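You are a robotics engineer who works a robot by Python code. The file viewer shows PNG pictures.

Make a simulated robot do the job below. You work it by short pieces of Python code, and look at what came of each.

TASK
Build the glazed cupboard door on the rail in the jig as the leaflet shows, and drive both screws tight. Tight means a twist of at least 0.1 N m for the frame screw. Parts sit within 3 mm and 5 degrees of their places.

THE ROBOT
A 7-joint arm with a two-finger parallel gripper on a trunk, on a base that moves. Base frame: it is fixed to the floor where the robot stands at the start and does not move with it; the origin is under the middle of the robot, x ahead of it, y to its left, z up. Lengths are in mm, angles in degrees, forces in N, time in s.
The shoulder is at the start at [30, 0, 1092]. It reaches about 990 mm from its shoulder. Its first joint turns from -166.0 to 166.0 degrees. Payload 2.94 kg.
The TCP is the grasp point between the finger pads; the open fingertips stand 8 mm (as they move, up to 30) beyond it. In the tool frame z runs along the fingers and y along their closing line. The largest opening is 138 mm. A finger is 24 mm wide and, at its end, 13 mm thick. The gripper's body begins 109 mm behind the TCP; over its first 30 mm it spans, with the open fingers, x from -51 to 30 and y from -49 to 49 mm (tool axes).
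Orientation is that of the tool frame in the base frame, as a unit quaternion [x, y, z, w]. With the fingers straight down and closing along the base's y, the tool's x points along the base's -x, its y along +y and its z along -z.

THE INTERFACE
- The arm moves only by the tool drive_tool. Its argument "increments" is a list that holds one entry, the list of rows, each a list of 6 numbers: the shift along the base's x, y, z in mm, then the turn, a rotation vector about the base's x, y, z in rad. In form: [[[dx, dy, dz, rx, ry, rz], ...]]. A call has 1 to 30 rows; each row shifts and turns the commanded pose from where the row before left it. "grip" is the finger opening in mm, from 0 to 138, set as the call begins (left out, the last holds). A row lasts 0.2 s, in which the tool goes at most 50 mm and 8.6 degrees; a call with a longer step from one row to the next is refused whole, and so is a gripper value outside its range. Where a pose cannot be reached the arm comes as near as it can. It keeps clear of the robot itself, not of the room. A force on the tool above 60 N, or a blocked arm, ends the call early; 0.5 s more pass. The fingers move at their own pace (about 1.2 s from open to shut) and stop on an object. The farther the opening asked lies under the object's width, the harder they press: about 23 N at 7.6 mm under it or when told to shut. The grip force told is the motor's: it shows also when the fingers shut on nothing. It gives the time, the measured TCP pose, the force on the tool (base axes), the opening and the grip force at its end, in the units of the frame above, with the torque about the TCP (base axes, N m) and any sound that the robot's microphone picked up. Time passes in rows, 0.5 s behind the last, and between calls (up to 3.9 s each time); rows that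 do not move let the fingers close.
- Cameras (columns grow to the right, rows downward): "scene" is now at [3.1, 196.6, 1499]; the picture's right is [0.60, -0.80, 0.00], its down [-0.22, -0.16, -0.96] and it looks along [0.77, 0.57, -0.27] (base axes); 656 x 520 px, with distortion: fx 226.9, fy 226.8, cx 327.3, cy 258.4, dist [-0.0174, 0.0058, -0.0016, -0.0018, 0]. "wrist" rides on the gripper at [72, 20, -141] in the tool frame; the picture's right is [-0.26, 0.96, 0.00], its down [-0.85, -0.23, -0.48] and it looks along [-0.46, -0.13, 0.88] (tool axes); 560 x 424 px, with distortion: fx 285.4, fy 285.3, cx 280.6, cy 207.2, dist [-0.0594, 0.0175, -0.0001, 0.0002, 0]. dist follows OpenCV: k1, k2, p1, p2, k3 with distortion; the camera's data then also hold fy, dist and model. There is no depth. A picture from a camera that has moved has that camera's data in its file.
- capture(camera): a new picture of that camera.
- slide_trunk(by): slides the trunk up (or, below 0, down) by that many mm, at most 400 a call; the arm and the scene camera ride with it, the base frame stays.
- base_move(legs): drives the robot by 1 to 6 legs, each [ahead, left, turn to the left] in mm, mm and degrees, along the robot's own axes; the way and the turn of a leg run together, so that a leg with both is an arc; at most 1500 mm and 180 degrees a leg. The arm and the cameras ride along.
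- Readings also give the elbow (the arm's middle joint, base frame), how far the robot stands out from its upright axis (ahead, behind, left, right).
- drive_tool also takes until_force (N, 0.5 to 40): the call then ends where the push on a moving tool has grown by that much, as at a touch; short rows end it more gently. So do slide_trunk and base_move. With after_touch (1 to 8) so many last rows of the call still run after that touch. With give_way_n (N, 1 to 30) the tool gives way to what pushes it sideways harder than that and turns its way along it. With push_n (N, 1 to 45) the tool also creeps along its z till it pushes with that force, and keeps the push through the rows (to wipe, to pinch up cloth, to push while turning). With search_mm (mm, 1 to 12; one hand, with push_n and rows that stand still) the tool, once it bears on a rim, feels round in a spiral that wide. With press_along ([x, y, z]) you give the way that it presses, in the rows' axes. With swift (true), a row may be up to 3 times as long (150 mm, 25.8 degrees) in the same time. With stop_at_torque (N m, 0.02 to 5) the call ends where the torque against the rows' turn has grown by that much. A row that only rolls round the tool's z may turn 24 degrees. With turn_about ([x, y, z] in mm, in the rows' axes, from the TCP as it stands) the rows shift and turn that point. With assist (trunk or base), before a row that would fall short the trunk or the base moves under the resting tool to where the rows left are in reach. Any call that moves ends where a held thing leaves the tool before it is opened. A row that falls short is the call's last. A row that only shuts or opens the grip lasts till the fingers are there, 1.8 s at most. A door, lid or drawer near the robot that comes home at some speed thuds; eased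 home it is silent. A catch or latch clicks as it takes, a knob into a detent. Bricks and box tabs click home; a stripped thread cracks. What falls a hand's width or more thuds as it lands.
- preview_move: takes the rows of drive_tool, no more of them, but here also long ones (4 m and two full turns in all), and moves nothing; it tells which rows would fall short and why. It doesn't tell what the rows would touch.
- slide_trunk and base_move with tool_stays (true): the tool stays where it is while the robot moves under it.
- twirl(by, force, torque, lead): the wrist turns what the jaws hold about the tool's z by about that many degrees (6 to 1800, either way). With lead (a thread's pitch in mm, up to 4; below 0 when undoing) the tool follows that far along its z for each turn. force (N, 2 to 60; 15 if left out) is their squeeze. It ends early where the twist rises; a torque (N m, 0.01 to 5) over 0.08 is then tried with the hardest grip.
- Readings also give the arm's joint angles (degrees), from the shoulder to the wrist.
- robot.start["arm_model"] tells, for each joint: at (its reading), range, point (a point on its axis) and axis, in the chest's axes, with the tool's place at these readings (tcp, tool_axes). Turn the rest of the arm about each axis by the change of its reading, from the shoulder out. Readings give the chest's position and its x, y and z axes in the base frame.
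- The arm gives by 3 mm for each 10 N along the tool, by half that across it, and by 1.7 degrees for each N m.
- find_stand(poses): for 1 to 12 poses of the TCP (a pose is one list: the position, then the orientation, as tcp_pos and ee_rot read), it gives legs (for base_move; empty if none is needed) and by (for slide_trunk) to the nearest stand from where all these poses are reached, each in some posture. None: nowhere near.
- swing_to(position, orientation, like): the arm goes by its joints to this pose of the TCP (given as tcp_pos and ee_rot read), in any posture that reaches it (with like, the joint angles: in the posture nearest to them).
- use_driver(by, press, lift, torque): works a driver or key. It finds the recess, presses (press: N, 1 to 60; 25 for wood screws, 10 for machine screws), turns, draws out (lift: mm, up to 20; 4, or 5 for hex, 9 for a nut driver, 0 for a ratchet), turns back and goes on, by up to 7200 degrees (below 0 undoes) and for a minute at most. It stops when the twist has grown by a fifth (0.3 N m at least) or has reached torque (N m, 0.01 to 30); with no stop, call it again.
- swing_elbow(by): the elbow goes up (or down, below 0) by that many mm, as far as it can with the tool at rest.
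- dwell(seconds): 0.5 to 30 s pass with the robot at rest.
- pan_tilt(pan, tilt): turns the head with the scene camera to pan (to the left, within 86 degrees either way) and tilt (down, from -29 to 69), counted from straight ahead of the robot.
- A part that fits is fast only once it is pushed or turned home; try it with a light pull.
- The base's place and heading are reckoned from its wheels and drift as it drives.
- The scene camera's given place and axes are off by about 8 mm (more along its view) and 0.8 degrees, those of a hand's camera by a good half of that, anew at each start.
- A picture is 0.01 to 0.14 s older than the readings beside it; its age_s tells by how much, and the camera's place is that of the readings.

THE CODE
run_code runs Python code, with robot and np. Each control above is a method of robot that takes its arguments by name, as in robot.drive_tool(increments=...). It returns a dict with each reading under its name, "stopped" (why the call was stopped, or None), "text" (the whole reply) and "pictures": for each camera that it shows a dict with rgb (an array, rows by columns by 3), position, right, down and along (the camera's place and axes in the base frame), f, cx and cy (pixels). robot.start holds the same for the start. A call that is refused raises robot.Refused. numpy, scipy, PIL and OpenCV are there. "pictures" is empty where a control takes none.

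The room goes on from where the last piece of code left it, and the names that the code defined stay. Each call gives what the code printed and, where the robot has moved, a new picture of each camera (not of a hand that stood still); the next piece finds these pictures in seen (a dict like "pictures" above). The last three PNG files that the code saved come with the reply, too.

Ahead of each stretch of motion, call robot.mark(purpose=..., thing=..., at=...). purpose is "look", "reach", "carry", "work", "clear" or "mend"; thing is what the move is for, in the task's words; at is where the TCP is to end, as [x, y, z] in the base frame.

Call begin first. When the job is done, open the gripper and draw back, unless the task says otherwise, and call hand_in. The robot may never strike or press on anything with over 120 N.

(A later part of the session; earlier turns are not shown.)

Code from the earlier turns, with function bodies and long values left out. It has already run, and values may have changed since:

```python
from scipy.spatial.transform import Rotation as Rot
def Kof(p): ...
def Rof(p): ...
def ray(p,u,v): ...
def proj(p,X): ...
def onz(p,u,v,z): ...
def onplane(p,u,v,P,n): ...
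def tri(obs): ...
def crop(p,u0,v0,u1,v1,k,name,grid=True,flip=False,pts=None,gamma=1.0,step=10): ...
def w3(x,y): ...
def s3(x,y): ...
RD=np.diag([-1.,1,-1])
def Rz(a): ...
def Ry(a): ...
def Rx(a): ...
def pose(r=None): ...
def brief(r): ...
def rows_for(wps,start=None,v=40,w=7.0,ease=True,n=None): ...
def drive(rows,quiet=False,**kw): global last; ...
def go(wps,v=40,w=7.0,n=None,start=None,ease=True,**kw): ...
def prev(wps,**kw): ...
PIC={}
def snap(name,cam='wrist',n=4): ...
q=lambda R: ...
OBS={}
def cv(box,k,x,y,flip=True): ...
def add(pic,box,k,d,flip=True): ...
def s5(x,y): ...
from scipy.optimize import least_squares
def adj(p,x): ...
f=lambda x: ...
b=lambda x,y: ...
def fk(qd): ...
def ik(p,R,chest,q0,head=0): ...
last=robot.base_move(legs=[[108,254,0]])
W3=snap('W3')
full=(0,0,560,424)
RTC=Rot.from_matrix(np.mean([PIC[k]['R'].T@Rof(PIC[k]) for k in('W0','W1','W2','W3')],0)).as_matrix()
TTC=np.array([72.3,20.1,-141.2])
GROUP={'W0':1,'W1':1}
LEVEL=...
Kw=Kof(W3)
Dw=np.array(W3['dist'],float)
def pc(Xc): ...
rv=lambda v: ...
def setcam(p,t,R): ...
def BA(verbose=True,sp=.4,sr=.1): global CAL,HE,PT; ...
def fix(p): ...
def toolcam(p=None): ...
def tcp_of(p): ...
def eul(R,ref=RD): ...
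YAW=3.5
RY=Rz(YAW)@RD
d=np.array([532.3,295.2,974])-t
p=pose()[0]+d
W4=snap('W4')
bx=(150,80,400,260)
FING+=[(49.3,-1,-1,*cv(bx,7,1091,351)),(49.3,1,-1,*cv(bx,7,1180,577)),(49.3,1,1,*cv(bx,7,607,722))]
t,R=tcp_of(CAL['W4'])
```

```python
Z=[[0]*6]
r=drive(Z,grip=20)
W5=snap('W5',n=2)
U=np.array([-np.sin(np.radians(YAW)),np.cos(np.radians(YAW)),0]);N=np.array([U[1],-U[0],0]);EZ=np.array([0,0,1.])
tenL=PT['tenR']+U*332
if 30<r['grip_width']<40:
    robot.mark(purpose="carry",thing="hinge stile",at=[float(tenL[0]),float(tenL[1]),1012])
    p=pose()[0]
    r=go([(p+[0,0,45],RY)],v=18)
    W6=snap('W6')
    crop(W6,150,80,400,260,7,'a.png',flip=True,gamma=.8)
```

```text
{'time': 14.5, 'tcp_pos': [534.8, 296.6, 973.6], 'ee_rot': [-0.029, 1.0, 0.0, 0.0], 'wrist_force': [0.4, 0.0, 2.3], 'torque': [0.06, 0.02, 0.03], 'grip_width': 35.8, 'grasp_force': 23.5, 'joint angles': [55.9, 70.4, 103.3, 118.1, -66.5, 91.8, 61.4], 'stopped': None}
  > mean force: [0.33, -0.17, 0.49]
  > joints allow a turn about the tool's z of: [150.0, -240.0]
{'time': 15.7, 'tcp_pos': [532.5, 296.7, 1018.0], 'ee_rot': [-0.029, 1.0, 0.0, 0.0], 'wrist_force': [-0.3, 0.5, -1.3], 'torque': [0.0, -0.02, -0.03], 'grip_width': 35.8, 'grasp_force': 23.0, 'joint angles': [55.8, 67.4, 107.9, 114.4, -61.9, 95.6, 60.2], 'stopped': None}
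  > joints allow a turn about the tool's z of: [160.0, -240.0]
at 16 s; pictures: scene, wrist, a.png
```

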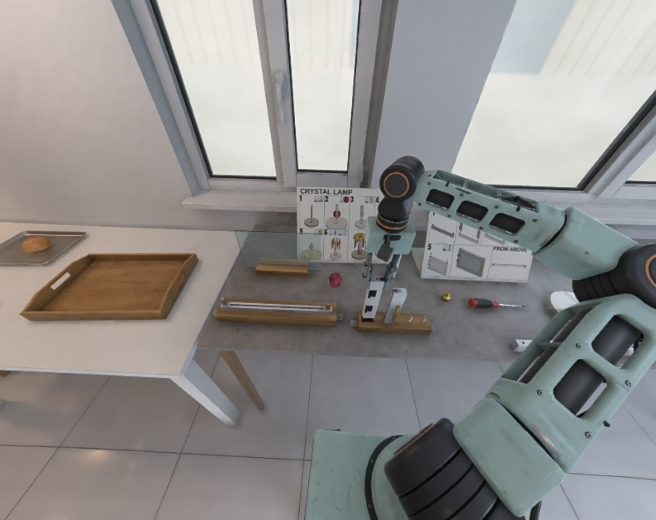

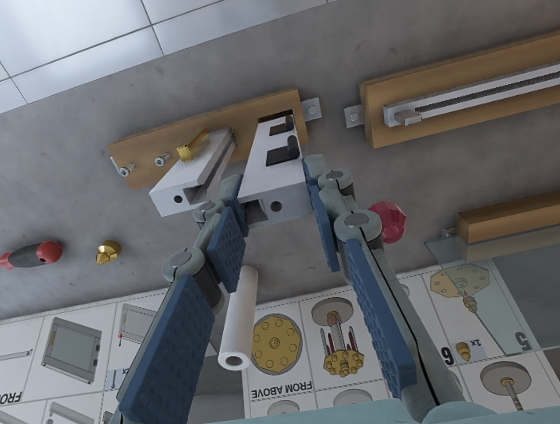

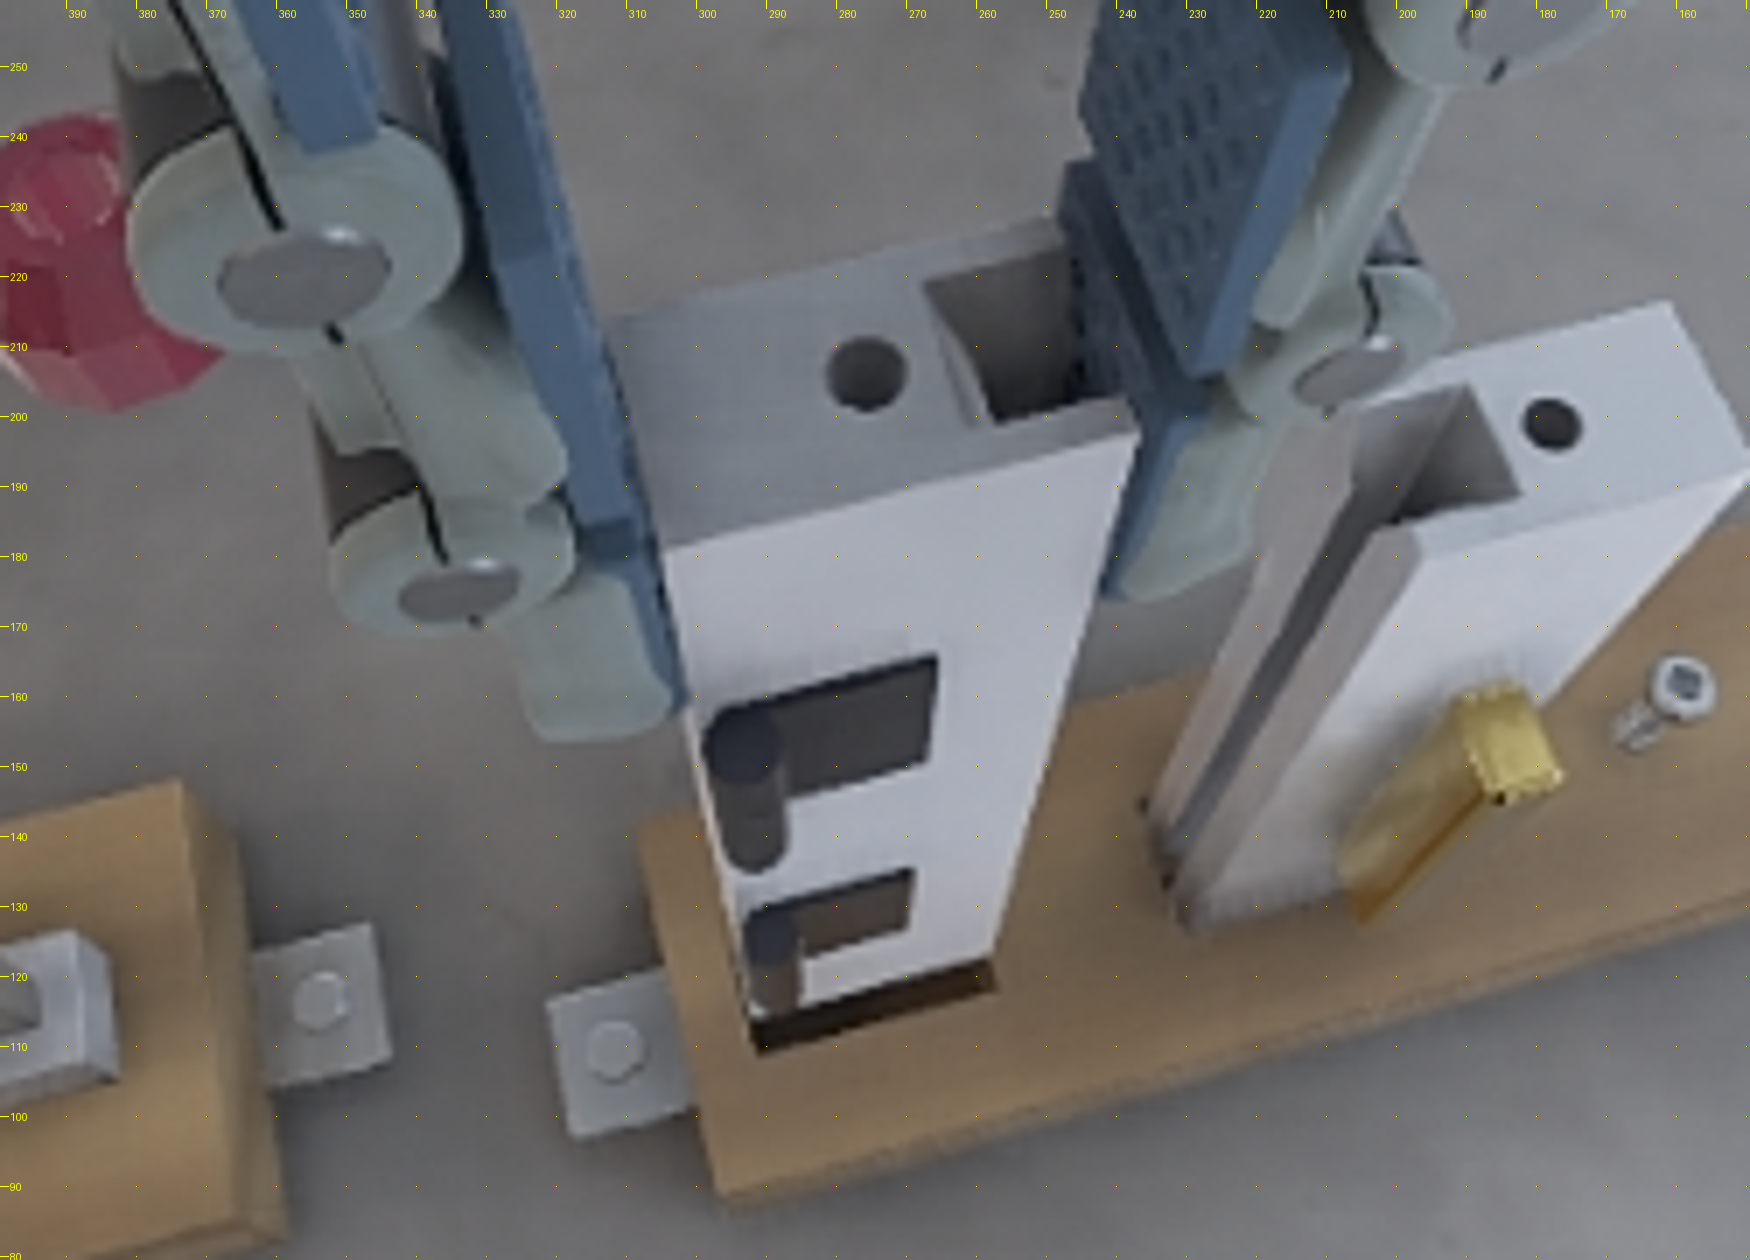

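```python
TC=toolcam()
for n,a in [('botFL',(748,1019)),('botFR',(989,957))]:
    print(n,[onz(TC,*cv(bx,7,*a),z) for z in (145,155,165)])
for n,a,z in [('hole',(866,373),-4.5),('FL',(666,551),-4.6),('FR',(1139,432),-4.6),('p2BR',(910,930),125.9)]: print(n,onz(TC,*cv(bx,7,*a),z))
add('W6',bx,7,dict(haHole=(1552,424),haBR=(1669,300),haFL=(1421,557),sc1=(1684,684),rTab=(615,1050),jTab=(321,1000),jTBR=(181,778),rTFL=(717,1194),rTBL=(635,829),jTFR=(231,1211),jBFR=(292,1240),railBR=(77,930),railFR=(84,1072)))
t,R=tcp_of(fix(W6));print(t,eul(R))
p=pose()[0];tgt=tenL-U*55;tgt[2]=1072
wps=[(np.r_[p[:2],1055]+U*15,RY),(np.r_[p[:2],1076]+U*65,RY),(tgt,RY)]
prev(wps);r=go(wps,v=35)
W7=snap('W7');print(tcp_of(fix(W7))[0],eul(tcp_of(fix(W7))[1]))
crop(W7,220,60,420,200,8,'a.png',flip=True,gamma=.8,pts=proj(fix(W7),[tenL]))
crop(W7,0,0,560,424,3,'w.png',grid=False,flip=True,gamma=.8)
```

```text
botFL [array([ 13.31,  17.96, 145.  ]), array([ 11.38,  17.86, 155.  ]), array([  9.46,  17.76, 165.  ])]
botFR [array([ 13.88, -15.89, 145.  ]), array([ 11.98, -17.21, 155.  ]), array([ 10.07, -18.53, 165.  ])]
hole [-0.16  0.05 -4.5 ]
FL [ 9.86 17.27 -4.6 ]
FR [  9.66 -17.56  -4.6 ]
p2BR [ 11.57  -4.61 125.9 ]
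[ 532.3   297.04 1020.02] [ 0.18 -0.06  3.38]
every row is in reach
{'time': 18.9, 'tcp_pos': [525.9, 699.8, 1073.9], 'ee_rot': [-0.032, 0.999, -0.001, 0.001], 'wrist_force': [1.2, 0.0, -1.4], 'torque': [-0.01, 0.02, 0.01], 'grip_width': 35.8, 'grasp_force': 23.1, 'joint angles': [-15.1, 60.0, 85.6, 63.2, -61.1, 99.4, 75.7], 'stopped': None}
  > joints allow a turn about the tool's z of: [100.0, -250.0]
[ 526.17  698.17 1072.57] [ 0.13 -0.08  3.8 ]
at 19 s; pictures: scene, wrist, a.png, w.png
```

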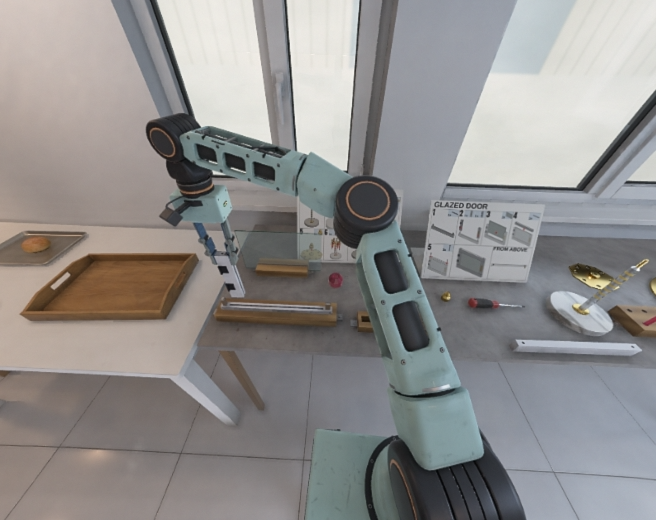

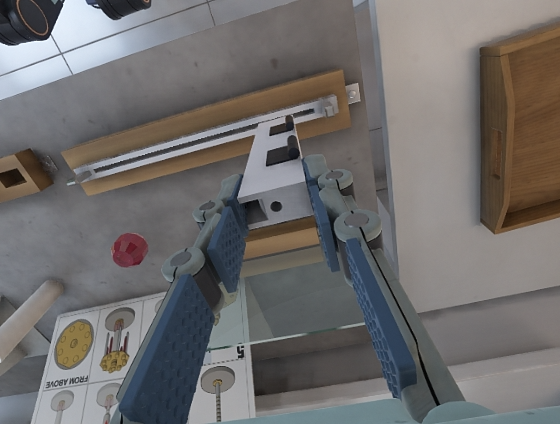

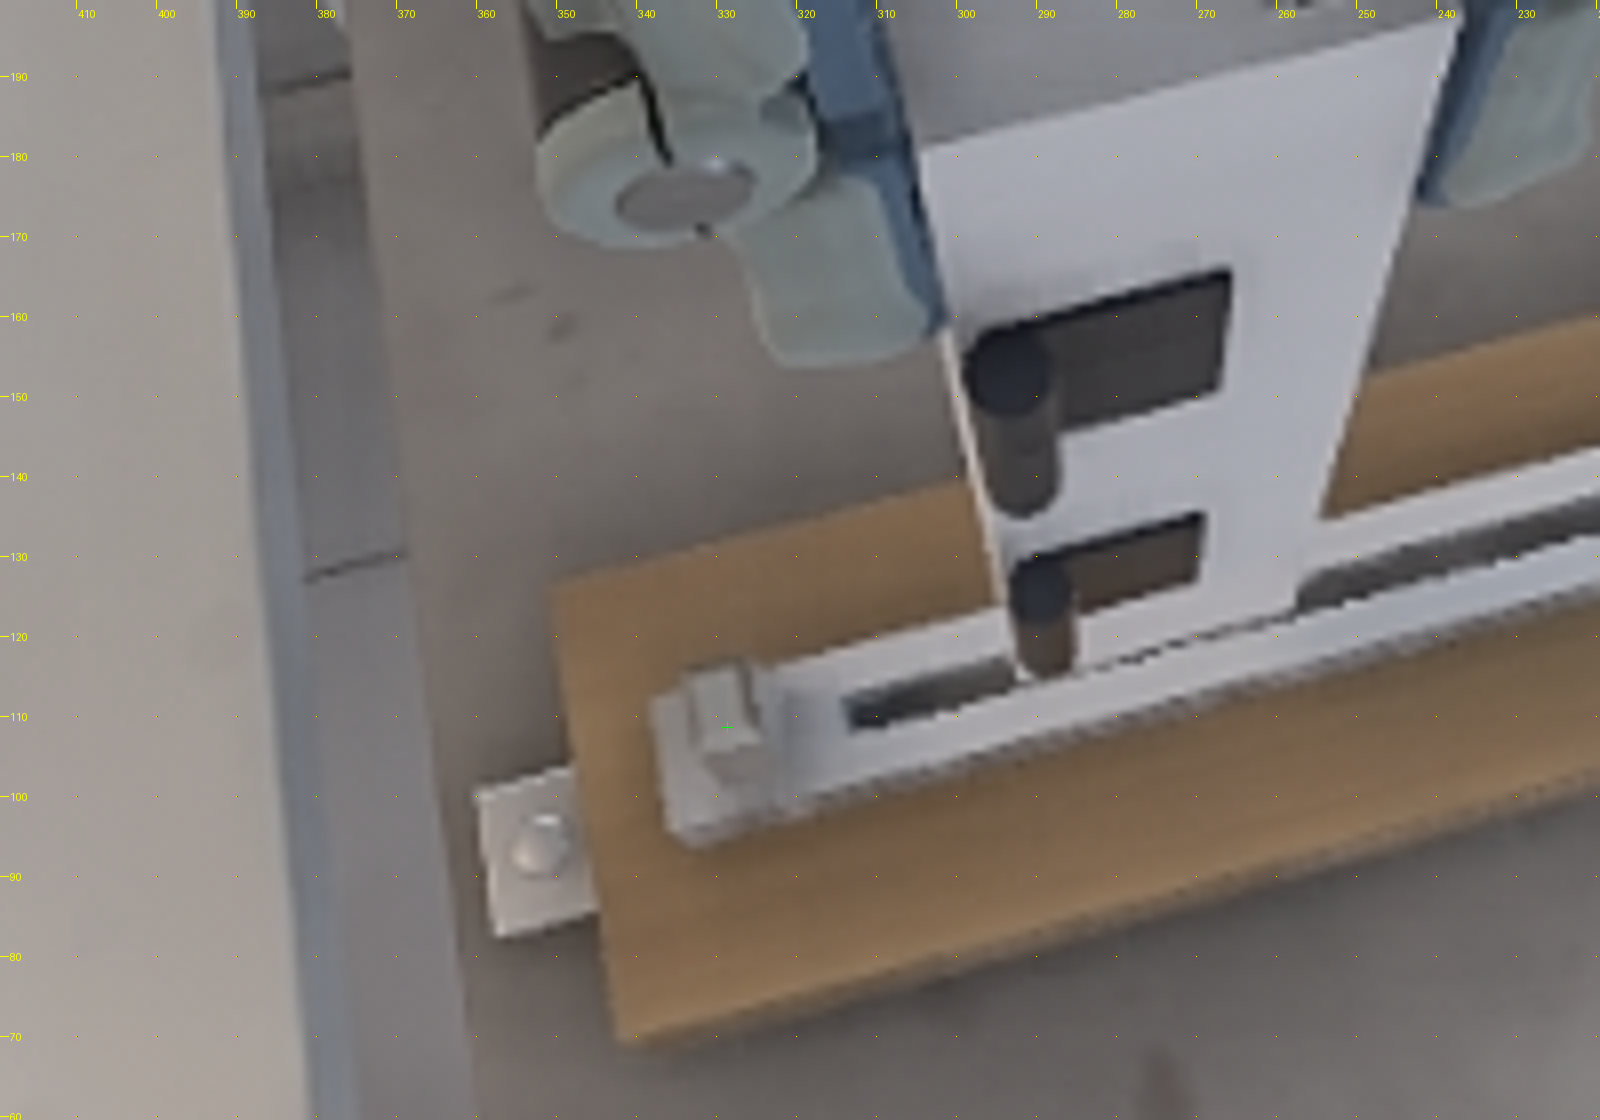

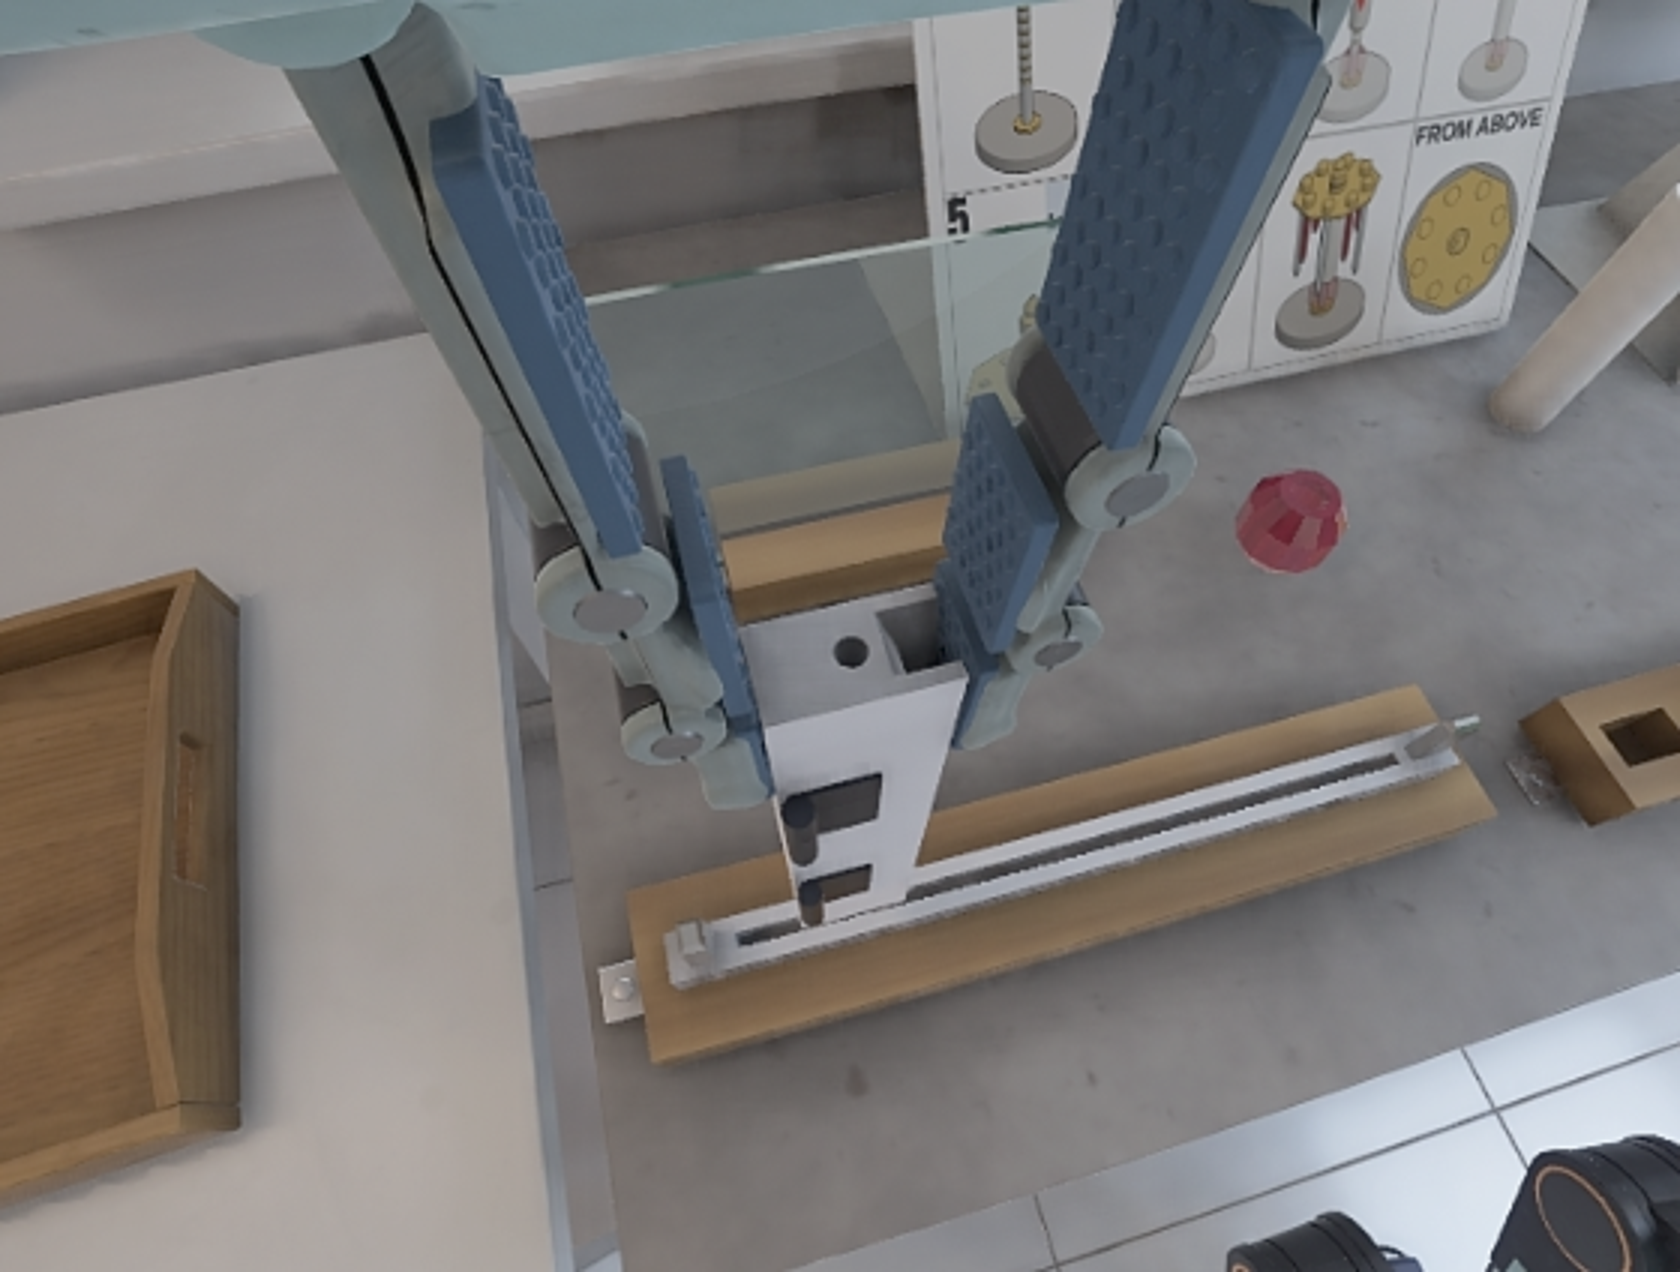

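```python
def crop2(p,box,k,name,pts=None,flip=True):
    u0,v0,u1,v1=box;a=p['rgb'][v0:v1,u0:u1].astype(float);l,h=np.percentile(a,[.5,99.8])
    q=dict(p);q['rgb']=np.clip((p['rgb']-l)/(h-l)*255,0,255).astype(np.uint8);crop(q,*box,k,name,flip=flip,pts=pts)
W7=snap('W7',n=10)
crop2(W7,(280,62,370,140),14,'a.png')
crop2(W7,(0,130,120,210),12,'b.png')
crop2(W4,(380,90,480,160),14,'c.png')
```

```text
at 19 s; pictures: a.png, b.png, c.png
```

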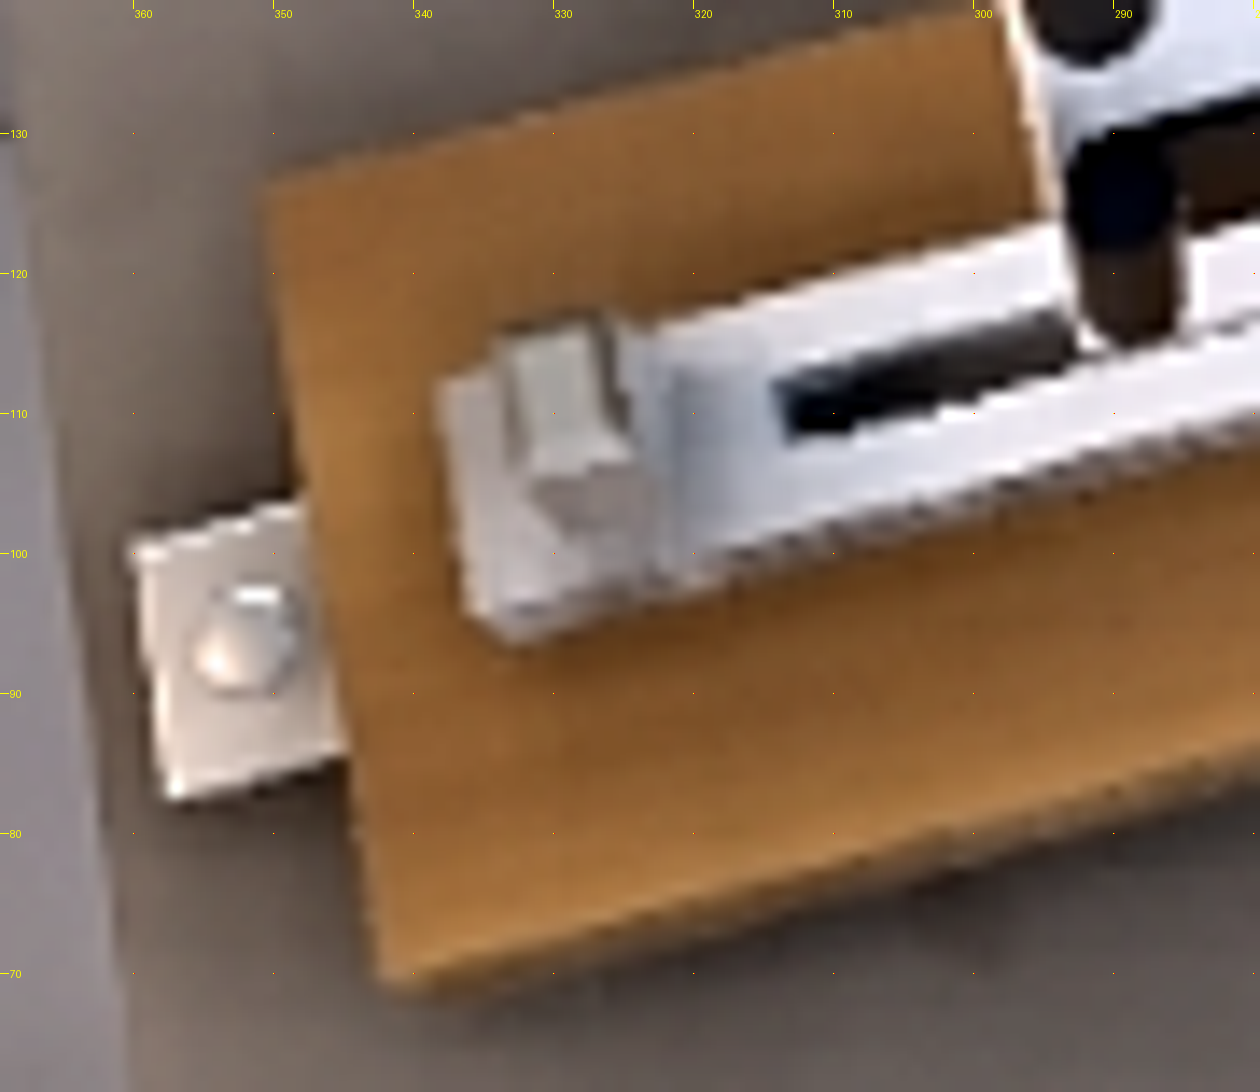

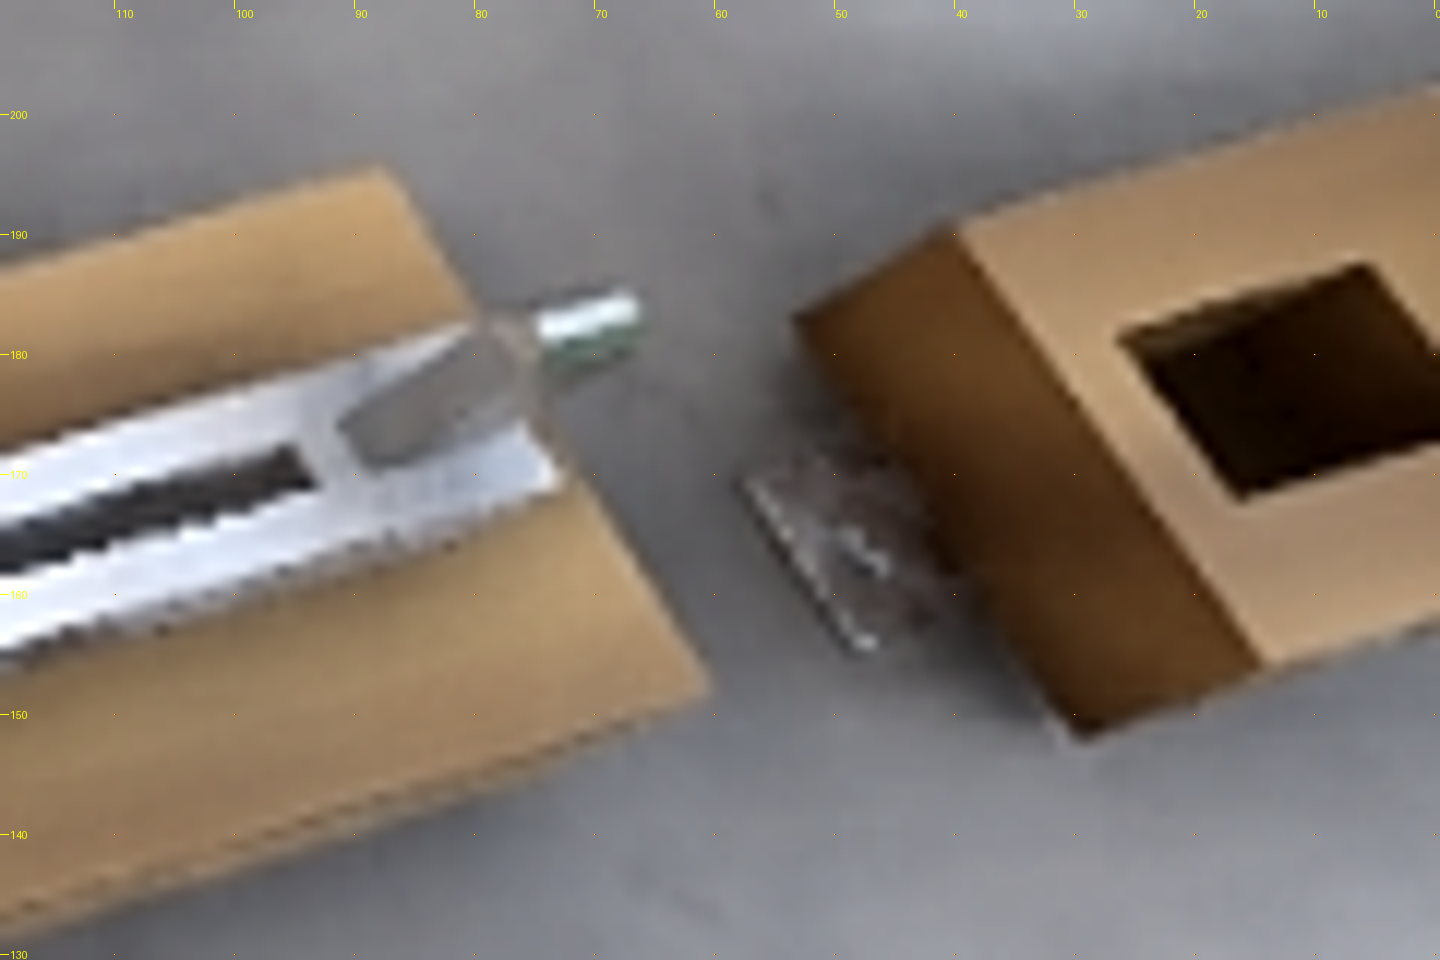

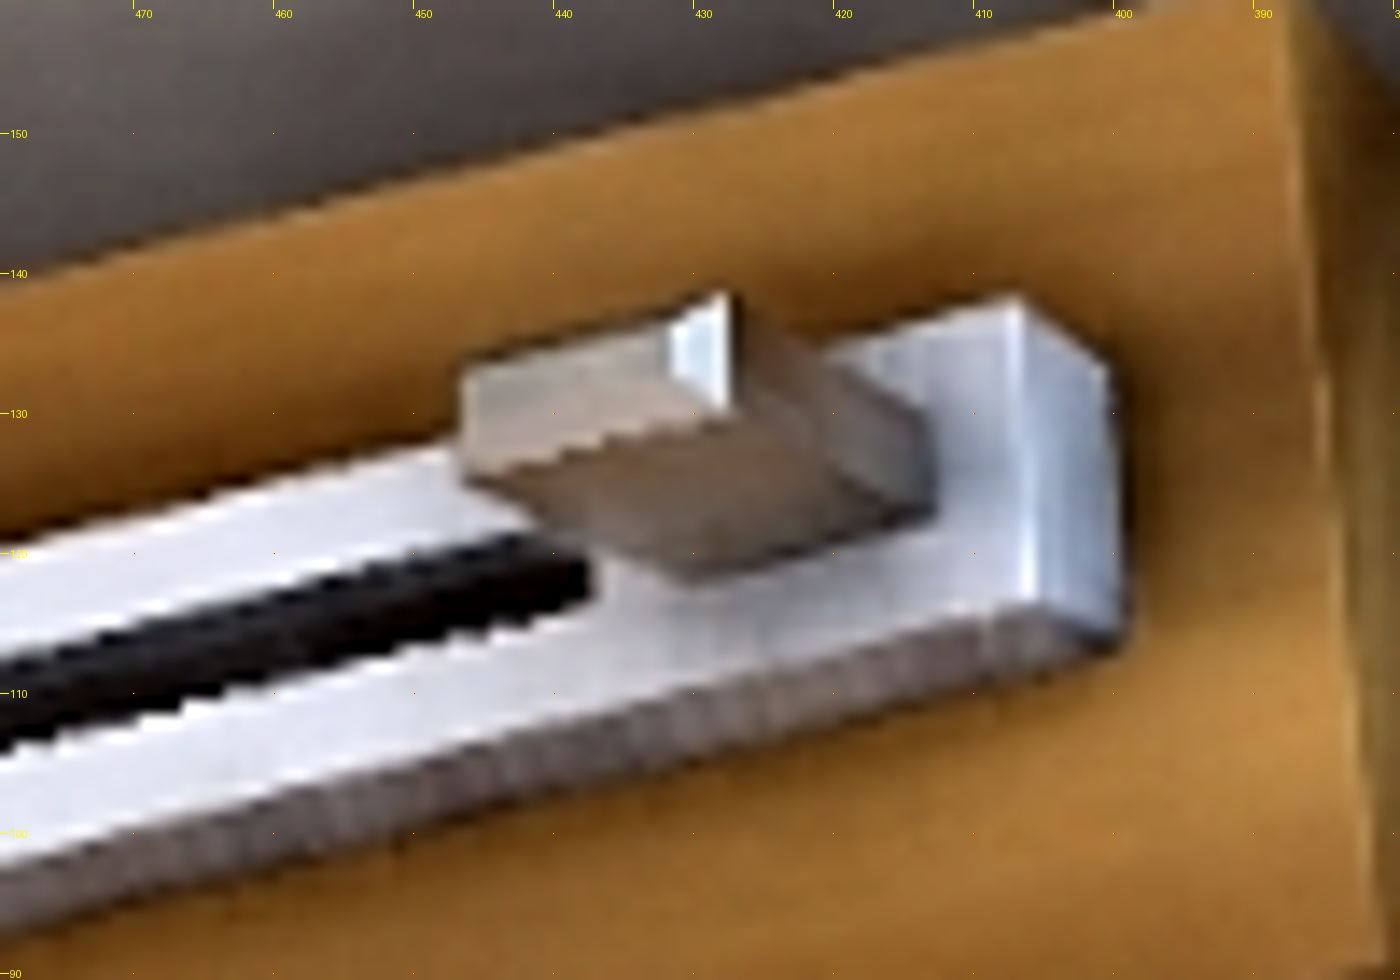

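```python
add('W7',(0,130,120,210),12,dict(jTBR=(384,164),jTFR=(714,691),rTBL=(953,219),rTFL=(1268,667),rBFL=(1080,746),railFR=(565,485),tenR=(588,309),grvFR=(318,488),grvBR=(294,441)))
add('W4',(380,90,480,160),14,dict(railBR=(1018,295),railFR=(1036,600),grvFR=(594,600),tenR=(572,362)))
add('W7',full,3,dict(crys=(1459,240)))
add('W3',(310,70,470,200),8,dict(grvFR=(453,646)))
BA()
C=CAL['W7'];t,R=tcp_of(C);print(t,eul(R))
for n in ['railFR','railBR','tenR','grvFR','jTFR','jTBR','rBFL']: print(n,PT[n])
zr=(PT['railFR'][2]+PT['railBR'][2])/2;zj=PT['jTFR'][2];zt=PT['tenR'][2]
b7=(280,62,370,140)
L={n:onz(C,*cv(b7,14,*a),z) for n,a,z in [('railBL',(433,380),zr),('railFL',(467,613),zr),('tenL',(552,383),zt),('grvFL',(782,447),zr),('grvBL',(770,378),zr),('jTBL',(258,186),zj),('jTFL',(378,983),zj)]}
for n,v in L.items(): print(n,v)
eL=(L['railBL']+L['railFL'])/2;eR=(PT['railFR']+PT['railBR'])/2;d=eL-eR;print('len',np.linalg.norm(d),'yaw',np.degrees(np.arctan2(-d[0],d[1])))
for a,b in [('jTFL','jTFR'),('jTBL','jTBR'),('tenL','tenR'),('grvFL','grvFR')]:
    d=L[a]-PT[b];print(a,np.linalg.norm(d),np.degrees(np.arctan2(-d[0],d[1])),(L[a]+PT[b])/2)
print((eL+eR)/2)
TC=toolcam()
for n,a in [('botFL',(748,1019)),('botFR',(989,957))]:
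    print(n,[onz(TC,*cv(bx,7,*a),z) for z in (155,160,165)])
t4,R4=tcp_of(CAL['W4'])
for n in ['hiFL','hiFR','hiBL','hiBR','p1TR','p1BR','p2TR','p2BR']: print(n,PT[n],R4.T@(PT[n]-t4))
```

```text
he [ 2.27  0.42 10.84 -0.52 -0.   -0.06] sd [0.28 1.14 1.34 0.14 0.09 0.07] g [[ 2.37  3.61 -0.26]] fw 11.39 {49.3: [-0.3, 22.1], 63.7: [-0.5, 21.5], 138: [-1.6, 1.7]} rms 0.29
{('hiFL', 'W0'): [-0.4, -1.4], ('railFR', 'W1'): [0.2, -1.4], ('tenR', 'W3'): [0.6, 1.7], ('jTFR', 'W6'): [-0.5, -1.0], ('railFR', 'W6'): [-0.3, 1.4]}
W0 [-0.03  0.17 -0.02  0.09 -0.11 -0.  ]
W1 [ 0.04 -0.16  0.15  0.    0.05  0.01]
W2 [-0.02  0.01  0.03  0.02  0.05 -0.01]
W3 [ 0.21  0.75  0.04  0.02 -0.06 -0.01]
W4 [ 0.1  -0.26 -0.11 -0.01 -0.05 -0.  ]
W6 [-0.14 -0.18 -0.05 -0.02  0.   -0.  ]
W7 [-0.16 -0.15 -0.05 -0.08  0.09 -0.03]
[ 525.8   697.79 1072.44] [0.06 0.01 3.77]
railFR [536.12 410.33 850.86]
railBR [556.04 411.41 850.68]
tenR [545.69 424.65 882.12]
grvFR [541.65 438.84 850.41]
jTFR [512.62 394.22 836.06]
jTBR [581.61 398.04 836.15]
rBFL [501.65 323.23 804.16]
railBL [535.37 769.65 850.77]
railFL [515.77 768.92 850.77]
tenL [526.51 755.57 882.12]
grvFL [524.05 740.96 850.77]
grvBL [529.94 741.13 850.77]
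jTBL [558.96 785.89 836.06]
jTFL [489.94 781.98 836.06]
len 359.00119530109737 yaw 3.2748751876127127
jTFL 388.41851612504524 3.3474759525824624 [501.28 588.1  836.06]
jTBL 388.5170702913276 3.342447586363422 [570.28 591.97 836.11]
tenL 331.4661585882647 3.317050421247712 [536.1  590.11 882.12]
grvFL 302.6333769465501 3.3346419684910784 [532.85 589.9  850.59]
[535.82 590.08 850.77]
botFL [array([ 11.05,  17.68, 155.  ]), array([ 10.09,  17.62, 160.  ]), array([  9.12,  17.57, 165.  ])]
botFR [array([ 11.69, -17.36, 155.  ]), array([ 10.73, -18.02, 160.  ]), array([  9.78, -18.69, 165.  ])]
hiFL [522.18 312.73 978.46] [ 9.21 17.23 -4.37]
hiFR [524.51 277.39 978.26] [  9.01 -18.18  -4.25]
hiBL [541.99 314.09 978.01] [-10.65  17.39  -3.87]
hiBR [543.98 278.38 978.36] [-10.49 -18.37  -4.31]
p1TR [523.25 291.16 943.77] [ 9.5  -4.45 30.27]
p1BR [522.44 291.12 917.25] [10.36 -4.5  56.79]
p2TR [522.97 291.13 874.43] [ 9.91 -4.63 99.62]
p2BR [522.14 290.97 847.52] [ 10.8   -4.81 126.52]
at 19 s; pictures: none, as the robot has not moved
```

```python
YAW=3.33;RY=Rz(YAW)@RD;U=np.array([-np.sin(np.radians(YAW)),np.cos(np.radians(YAW)),0]);N=np.array([U[1],-U[0],0])
for k in [('hiFL','W0'),('railFR','W1'),('tenR','W3'),('railFR','W6'),('jTFR','W6')]: OBS[k[0]].pop(k[1])
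def now():
    return tcp_of(fix(dict(robot.capture(camera='wrist')['pictures']['wrist'])))
def where(ref=RD):
    t,R=now();print('cam tcp',t,eul(R,ref));return t,R
r=go([([527.1,742,1064],RY),([527.1,751.65,1049],RY)],start=(t,R),v=18)
W8=snap('W8',n=8);t,R=where()
stile_bot=np.array([[10.3,17.65,160.7],[10.3,-18.1,160.7]])
crop2(W8,(230,80,330,160),14,'a.png',pts=np.r_[proj(fix(W8),list(L.values())),proj(TC,stile_bot)])
```

```text
{'time': 20.3, 'tcp_pos': [528.1, 753.7, 1051.0], 'ee_rot': [-0.029, 1.0, 0.001, 0.002], 'wrist_force': [-0.6, 0.0, -1.2], 'torque': [0.01, -0.02, 0.0], 'grip_width': 35.8, 'grasp_force': 22.6, 'joint angles': [-26.4, 63.3, 79.8, 50.3, -63.4, 99.3, 73.0], 'stopped': None}
  > joints allow a turn about the tool's z of: [100.0, -240.0]
cam tcp [ 527.33  752.11 1049.92] [ 0.12 -0.36  3.37]
at 20 s; pictures: scene, wrist, a.png
```

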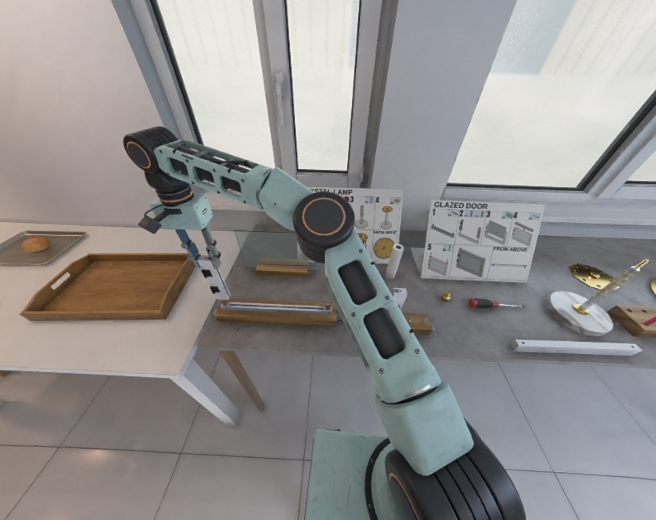

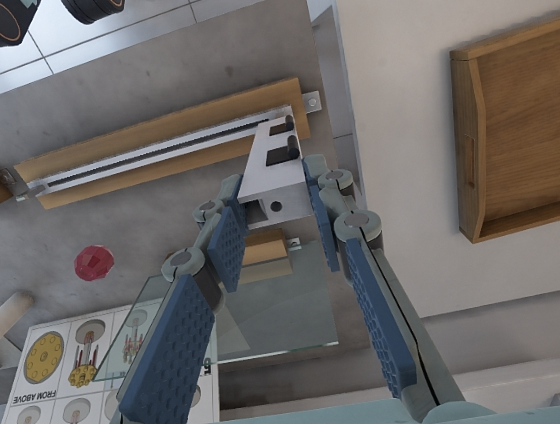

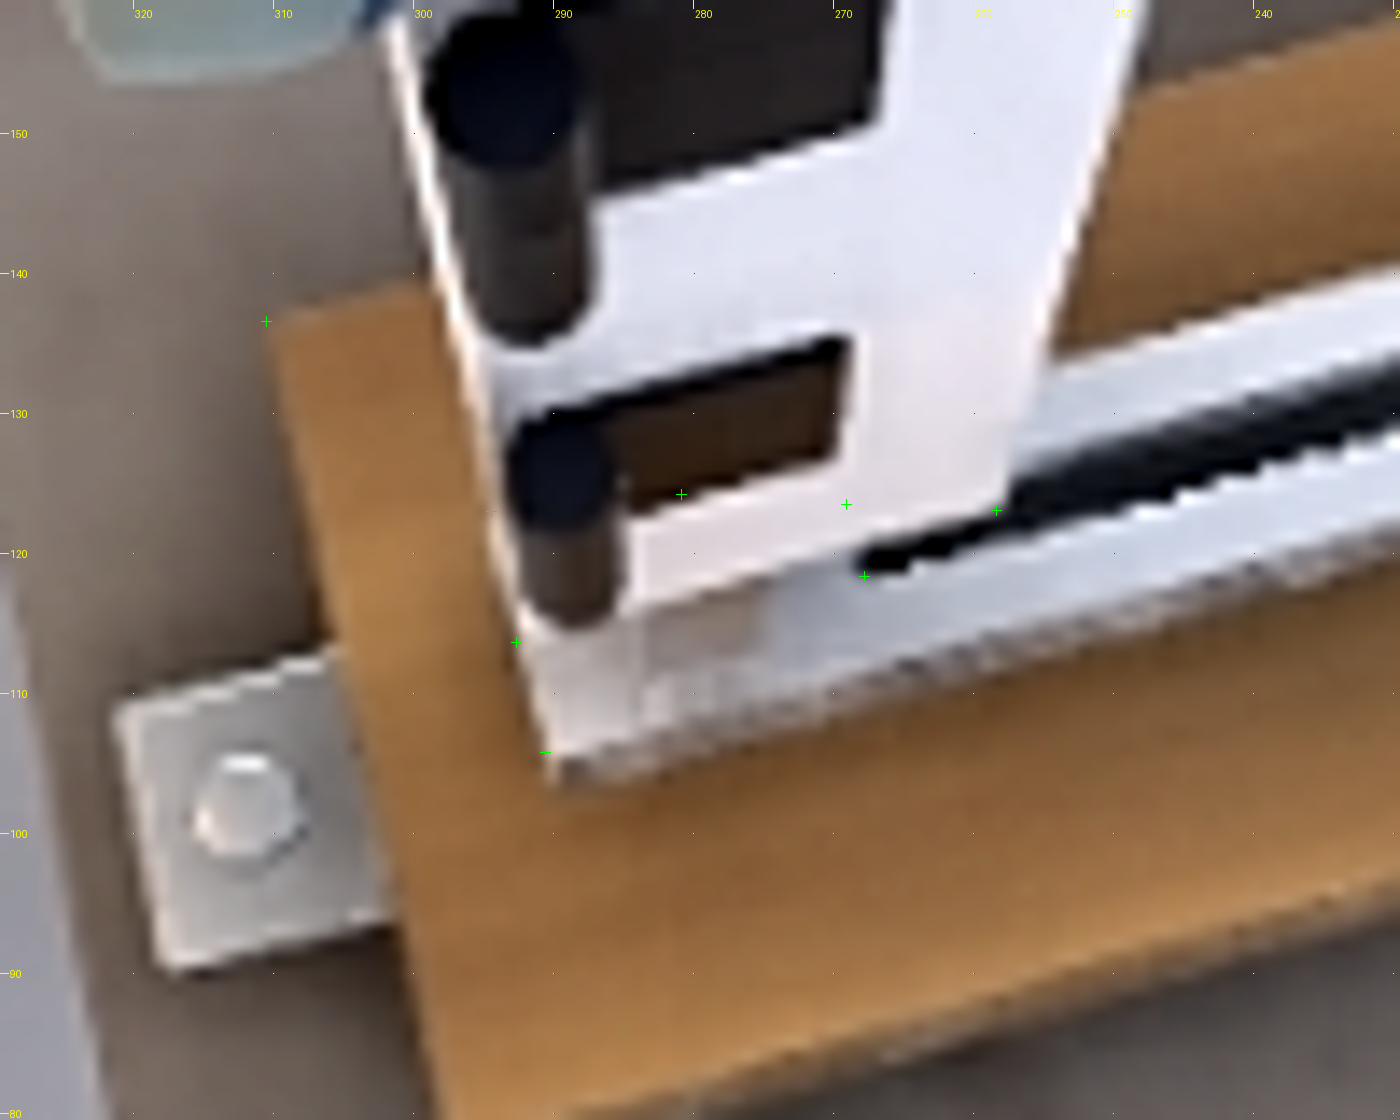

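```python
rows=rows_for([([526.8,751.4,1046],RY)],start=(t,R),n=2)+[[0,0,-2.5,0,0,0]]*4+[[0,0,-4.5,0,0,0]]*5+[[0,0,-2,0,0,0]]*4
r=drive(rows,until_force=10)
t,R=where();W9=snap('W9')
crop2(W9,(220,80,340,230),9,'a.png',pts=np.r_[proj(fix(W9),list(L.values())),proj(TC,stile_bot)])
```

```text
{'time': 23.7, 'tcp_pos': [527.5, 754.3, 1014.3], 'ee_rot': [-0.029, 1.0, 0.001, -0.003], 'wrist_force': [-0.4, -0.6, 1.2], 'torque': [0.16, 0.0, -0.01], 'grip_width': 35.8, 'grasp_force': 22.8, 'joint angles': [-24.3, 66.0, 80.4, 54.9, -64.7, 96.2, 75.2], 'stopped': "stopped in row 15: the force on the tool changed by as much as was asked; the commanded pose now lies on the row's line, as far along as the tool got"}
  > joints allow a turn about the tool's z of: [100.0, -250.0]
  > heard: snap
  > stopped in row 15: the force on the tool changed by as much as was asked; the commanded pose now lies on the row's line, as far along as the tool got
cam tcp [ 525.37  755.14 1013.96] [0.12 0.16 3.42]
at 24 s; pictures: scene, wrist, a.png
```

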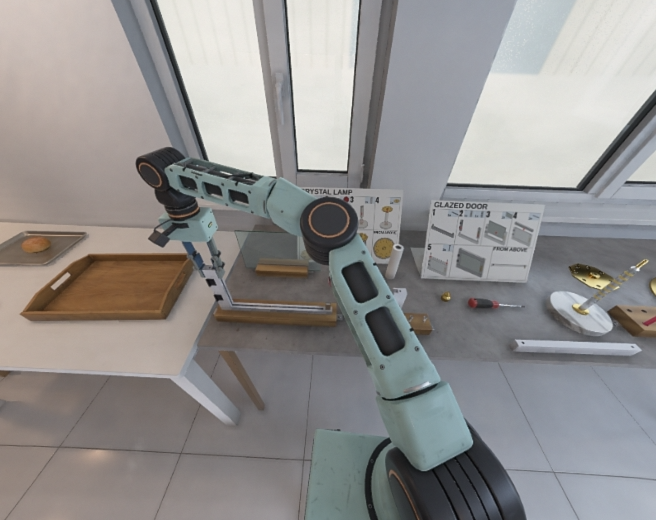

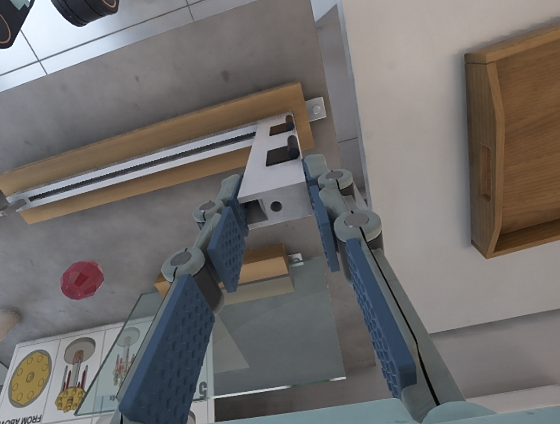

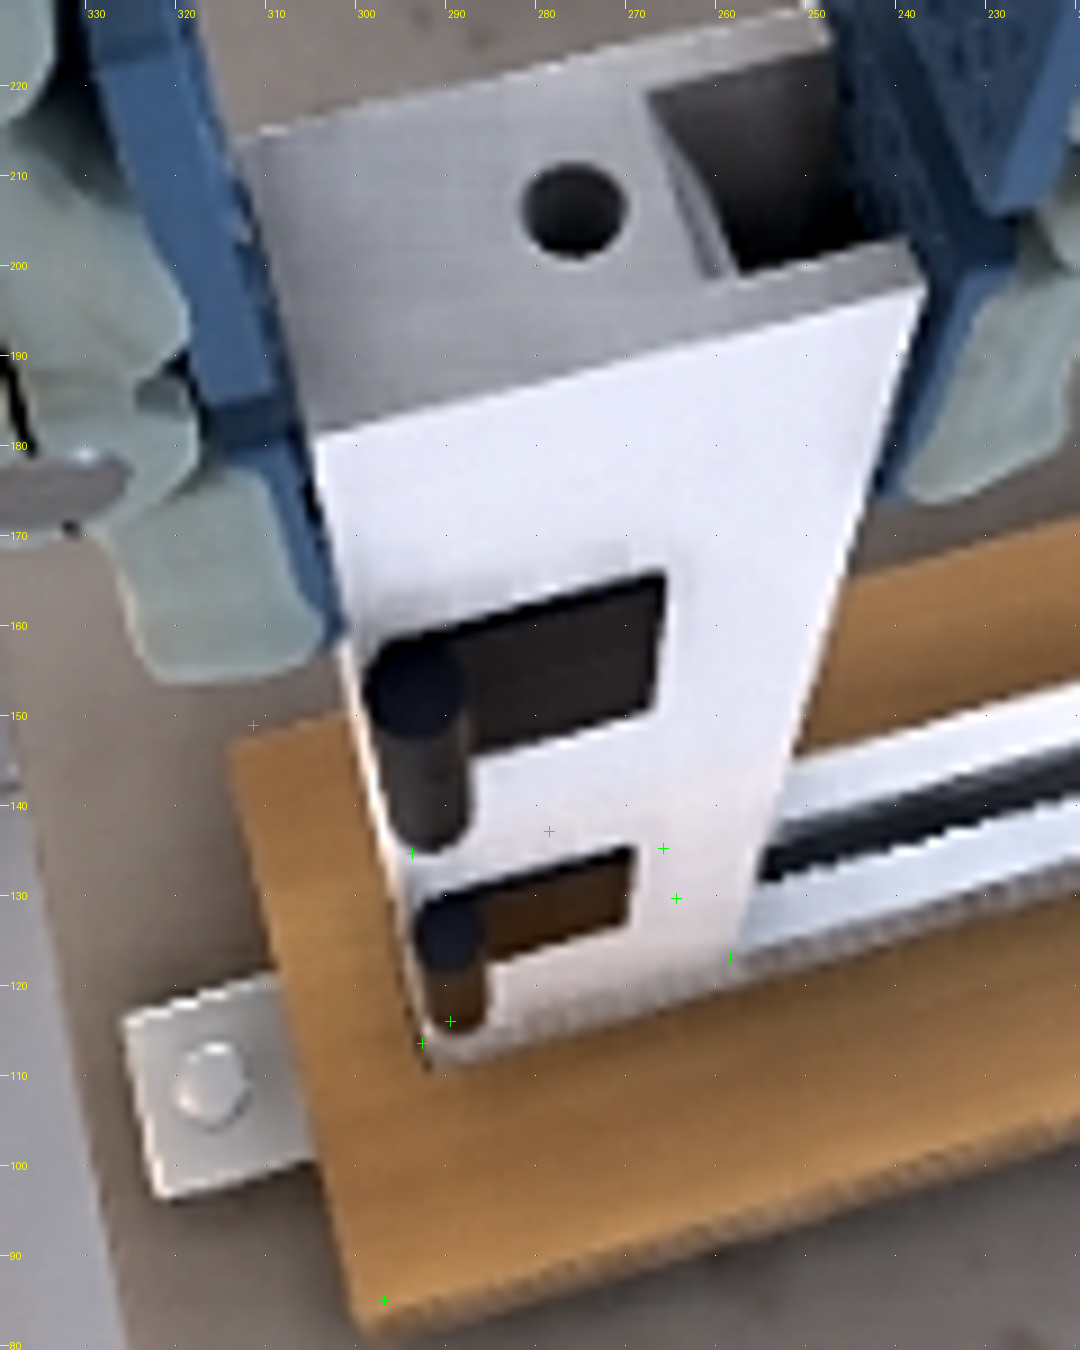

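```python
def fl(p): return [float(round(x,1)) for x in p]
robot.mark(purpose="work",thing="hinge stile",at=fl(pose()[0]))
r=drive([[0,0,-2,0,0,0]]*2+Z*3)
r=drive([[0,0,3.2,0,0,0]]*2+Z*3)
t,R=where();W10=snap('W10')
```

```text
{'time': 24.8, 'tcp_pos': [527.1, 754.3, 1014.3], 'ee_rot': [-0.029, 1.0, 0.001, -0.002], 'wrist_force': [-0.6, 0.3, 8.3], 'torque': [0.06, -0.03, 0.01], 'grip_width': 35.8, 'grasp_force': 23.1, 'joint angles': [-24.4, 66.0, 80.2, 55.0, -64.7, 96.0, 75.3], 'stopped': None}
  > mean force: [-0.14, 0.14, 7.71]
  > joints allow a turn about the tool's z of: [100.0, -250.0]
{'time': 25.9, 'tcp_pos': [527.2, 754.2, 1016.0], 'ee_rot': [-0.029, 1.0, 0.001, -0.004], 'wrist_force': [0.1, 0.1, -3.3], 'torque': [0.12, -0.01, 0.01], 'grip_width': 35.8, 'grasp_force': 22.8, 'joint angles': [-24.4, 65.9, 80.1, 54.6, -64.4, 96.2, 75.0], 'stopped': None}
  > mean force: [-0.82, -0.11, -2.85]
  > joints allow a turn about the tool's z of: [100.0, -250.0]
cam tcp [ 527.33  753.62 1015.68] [0.19 0.29 3.37]
at 26 s; pictures: scene, wrist
```

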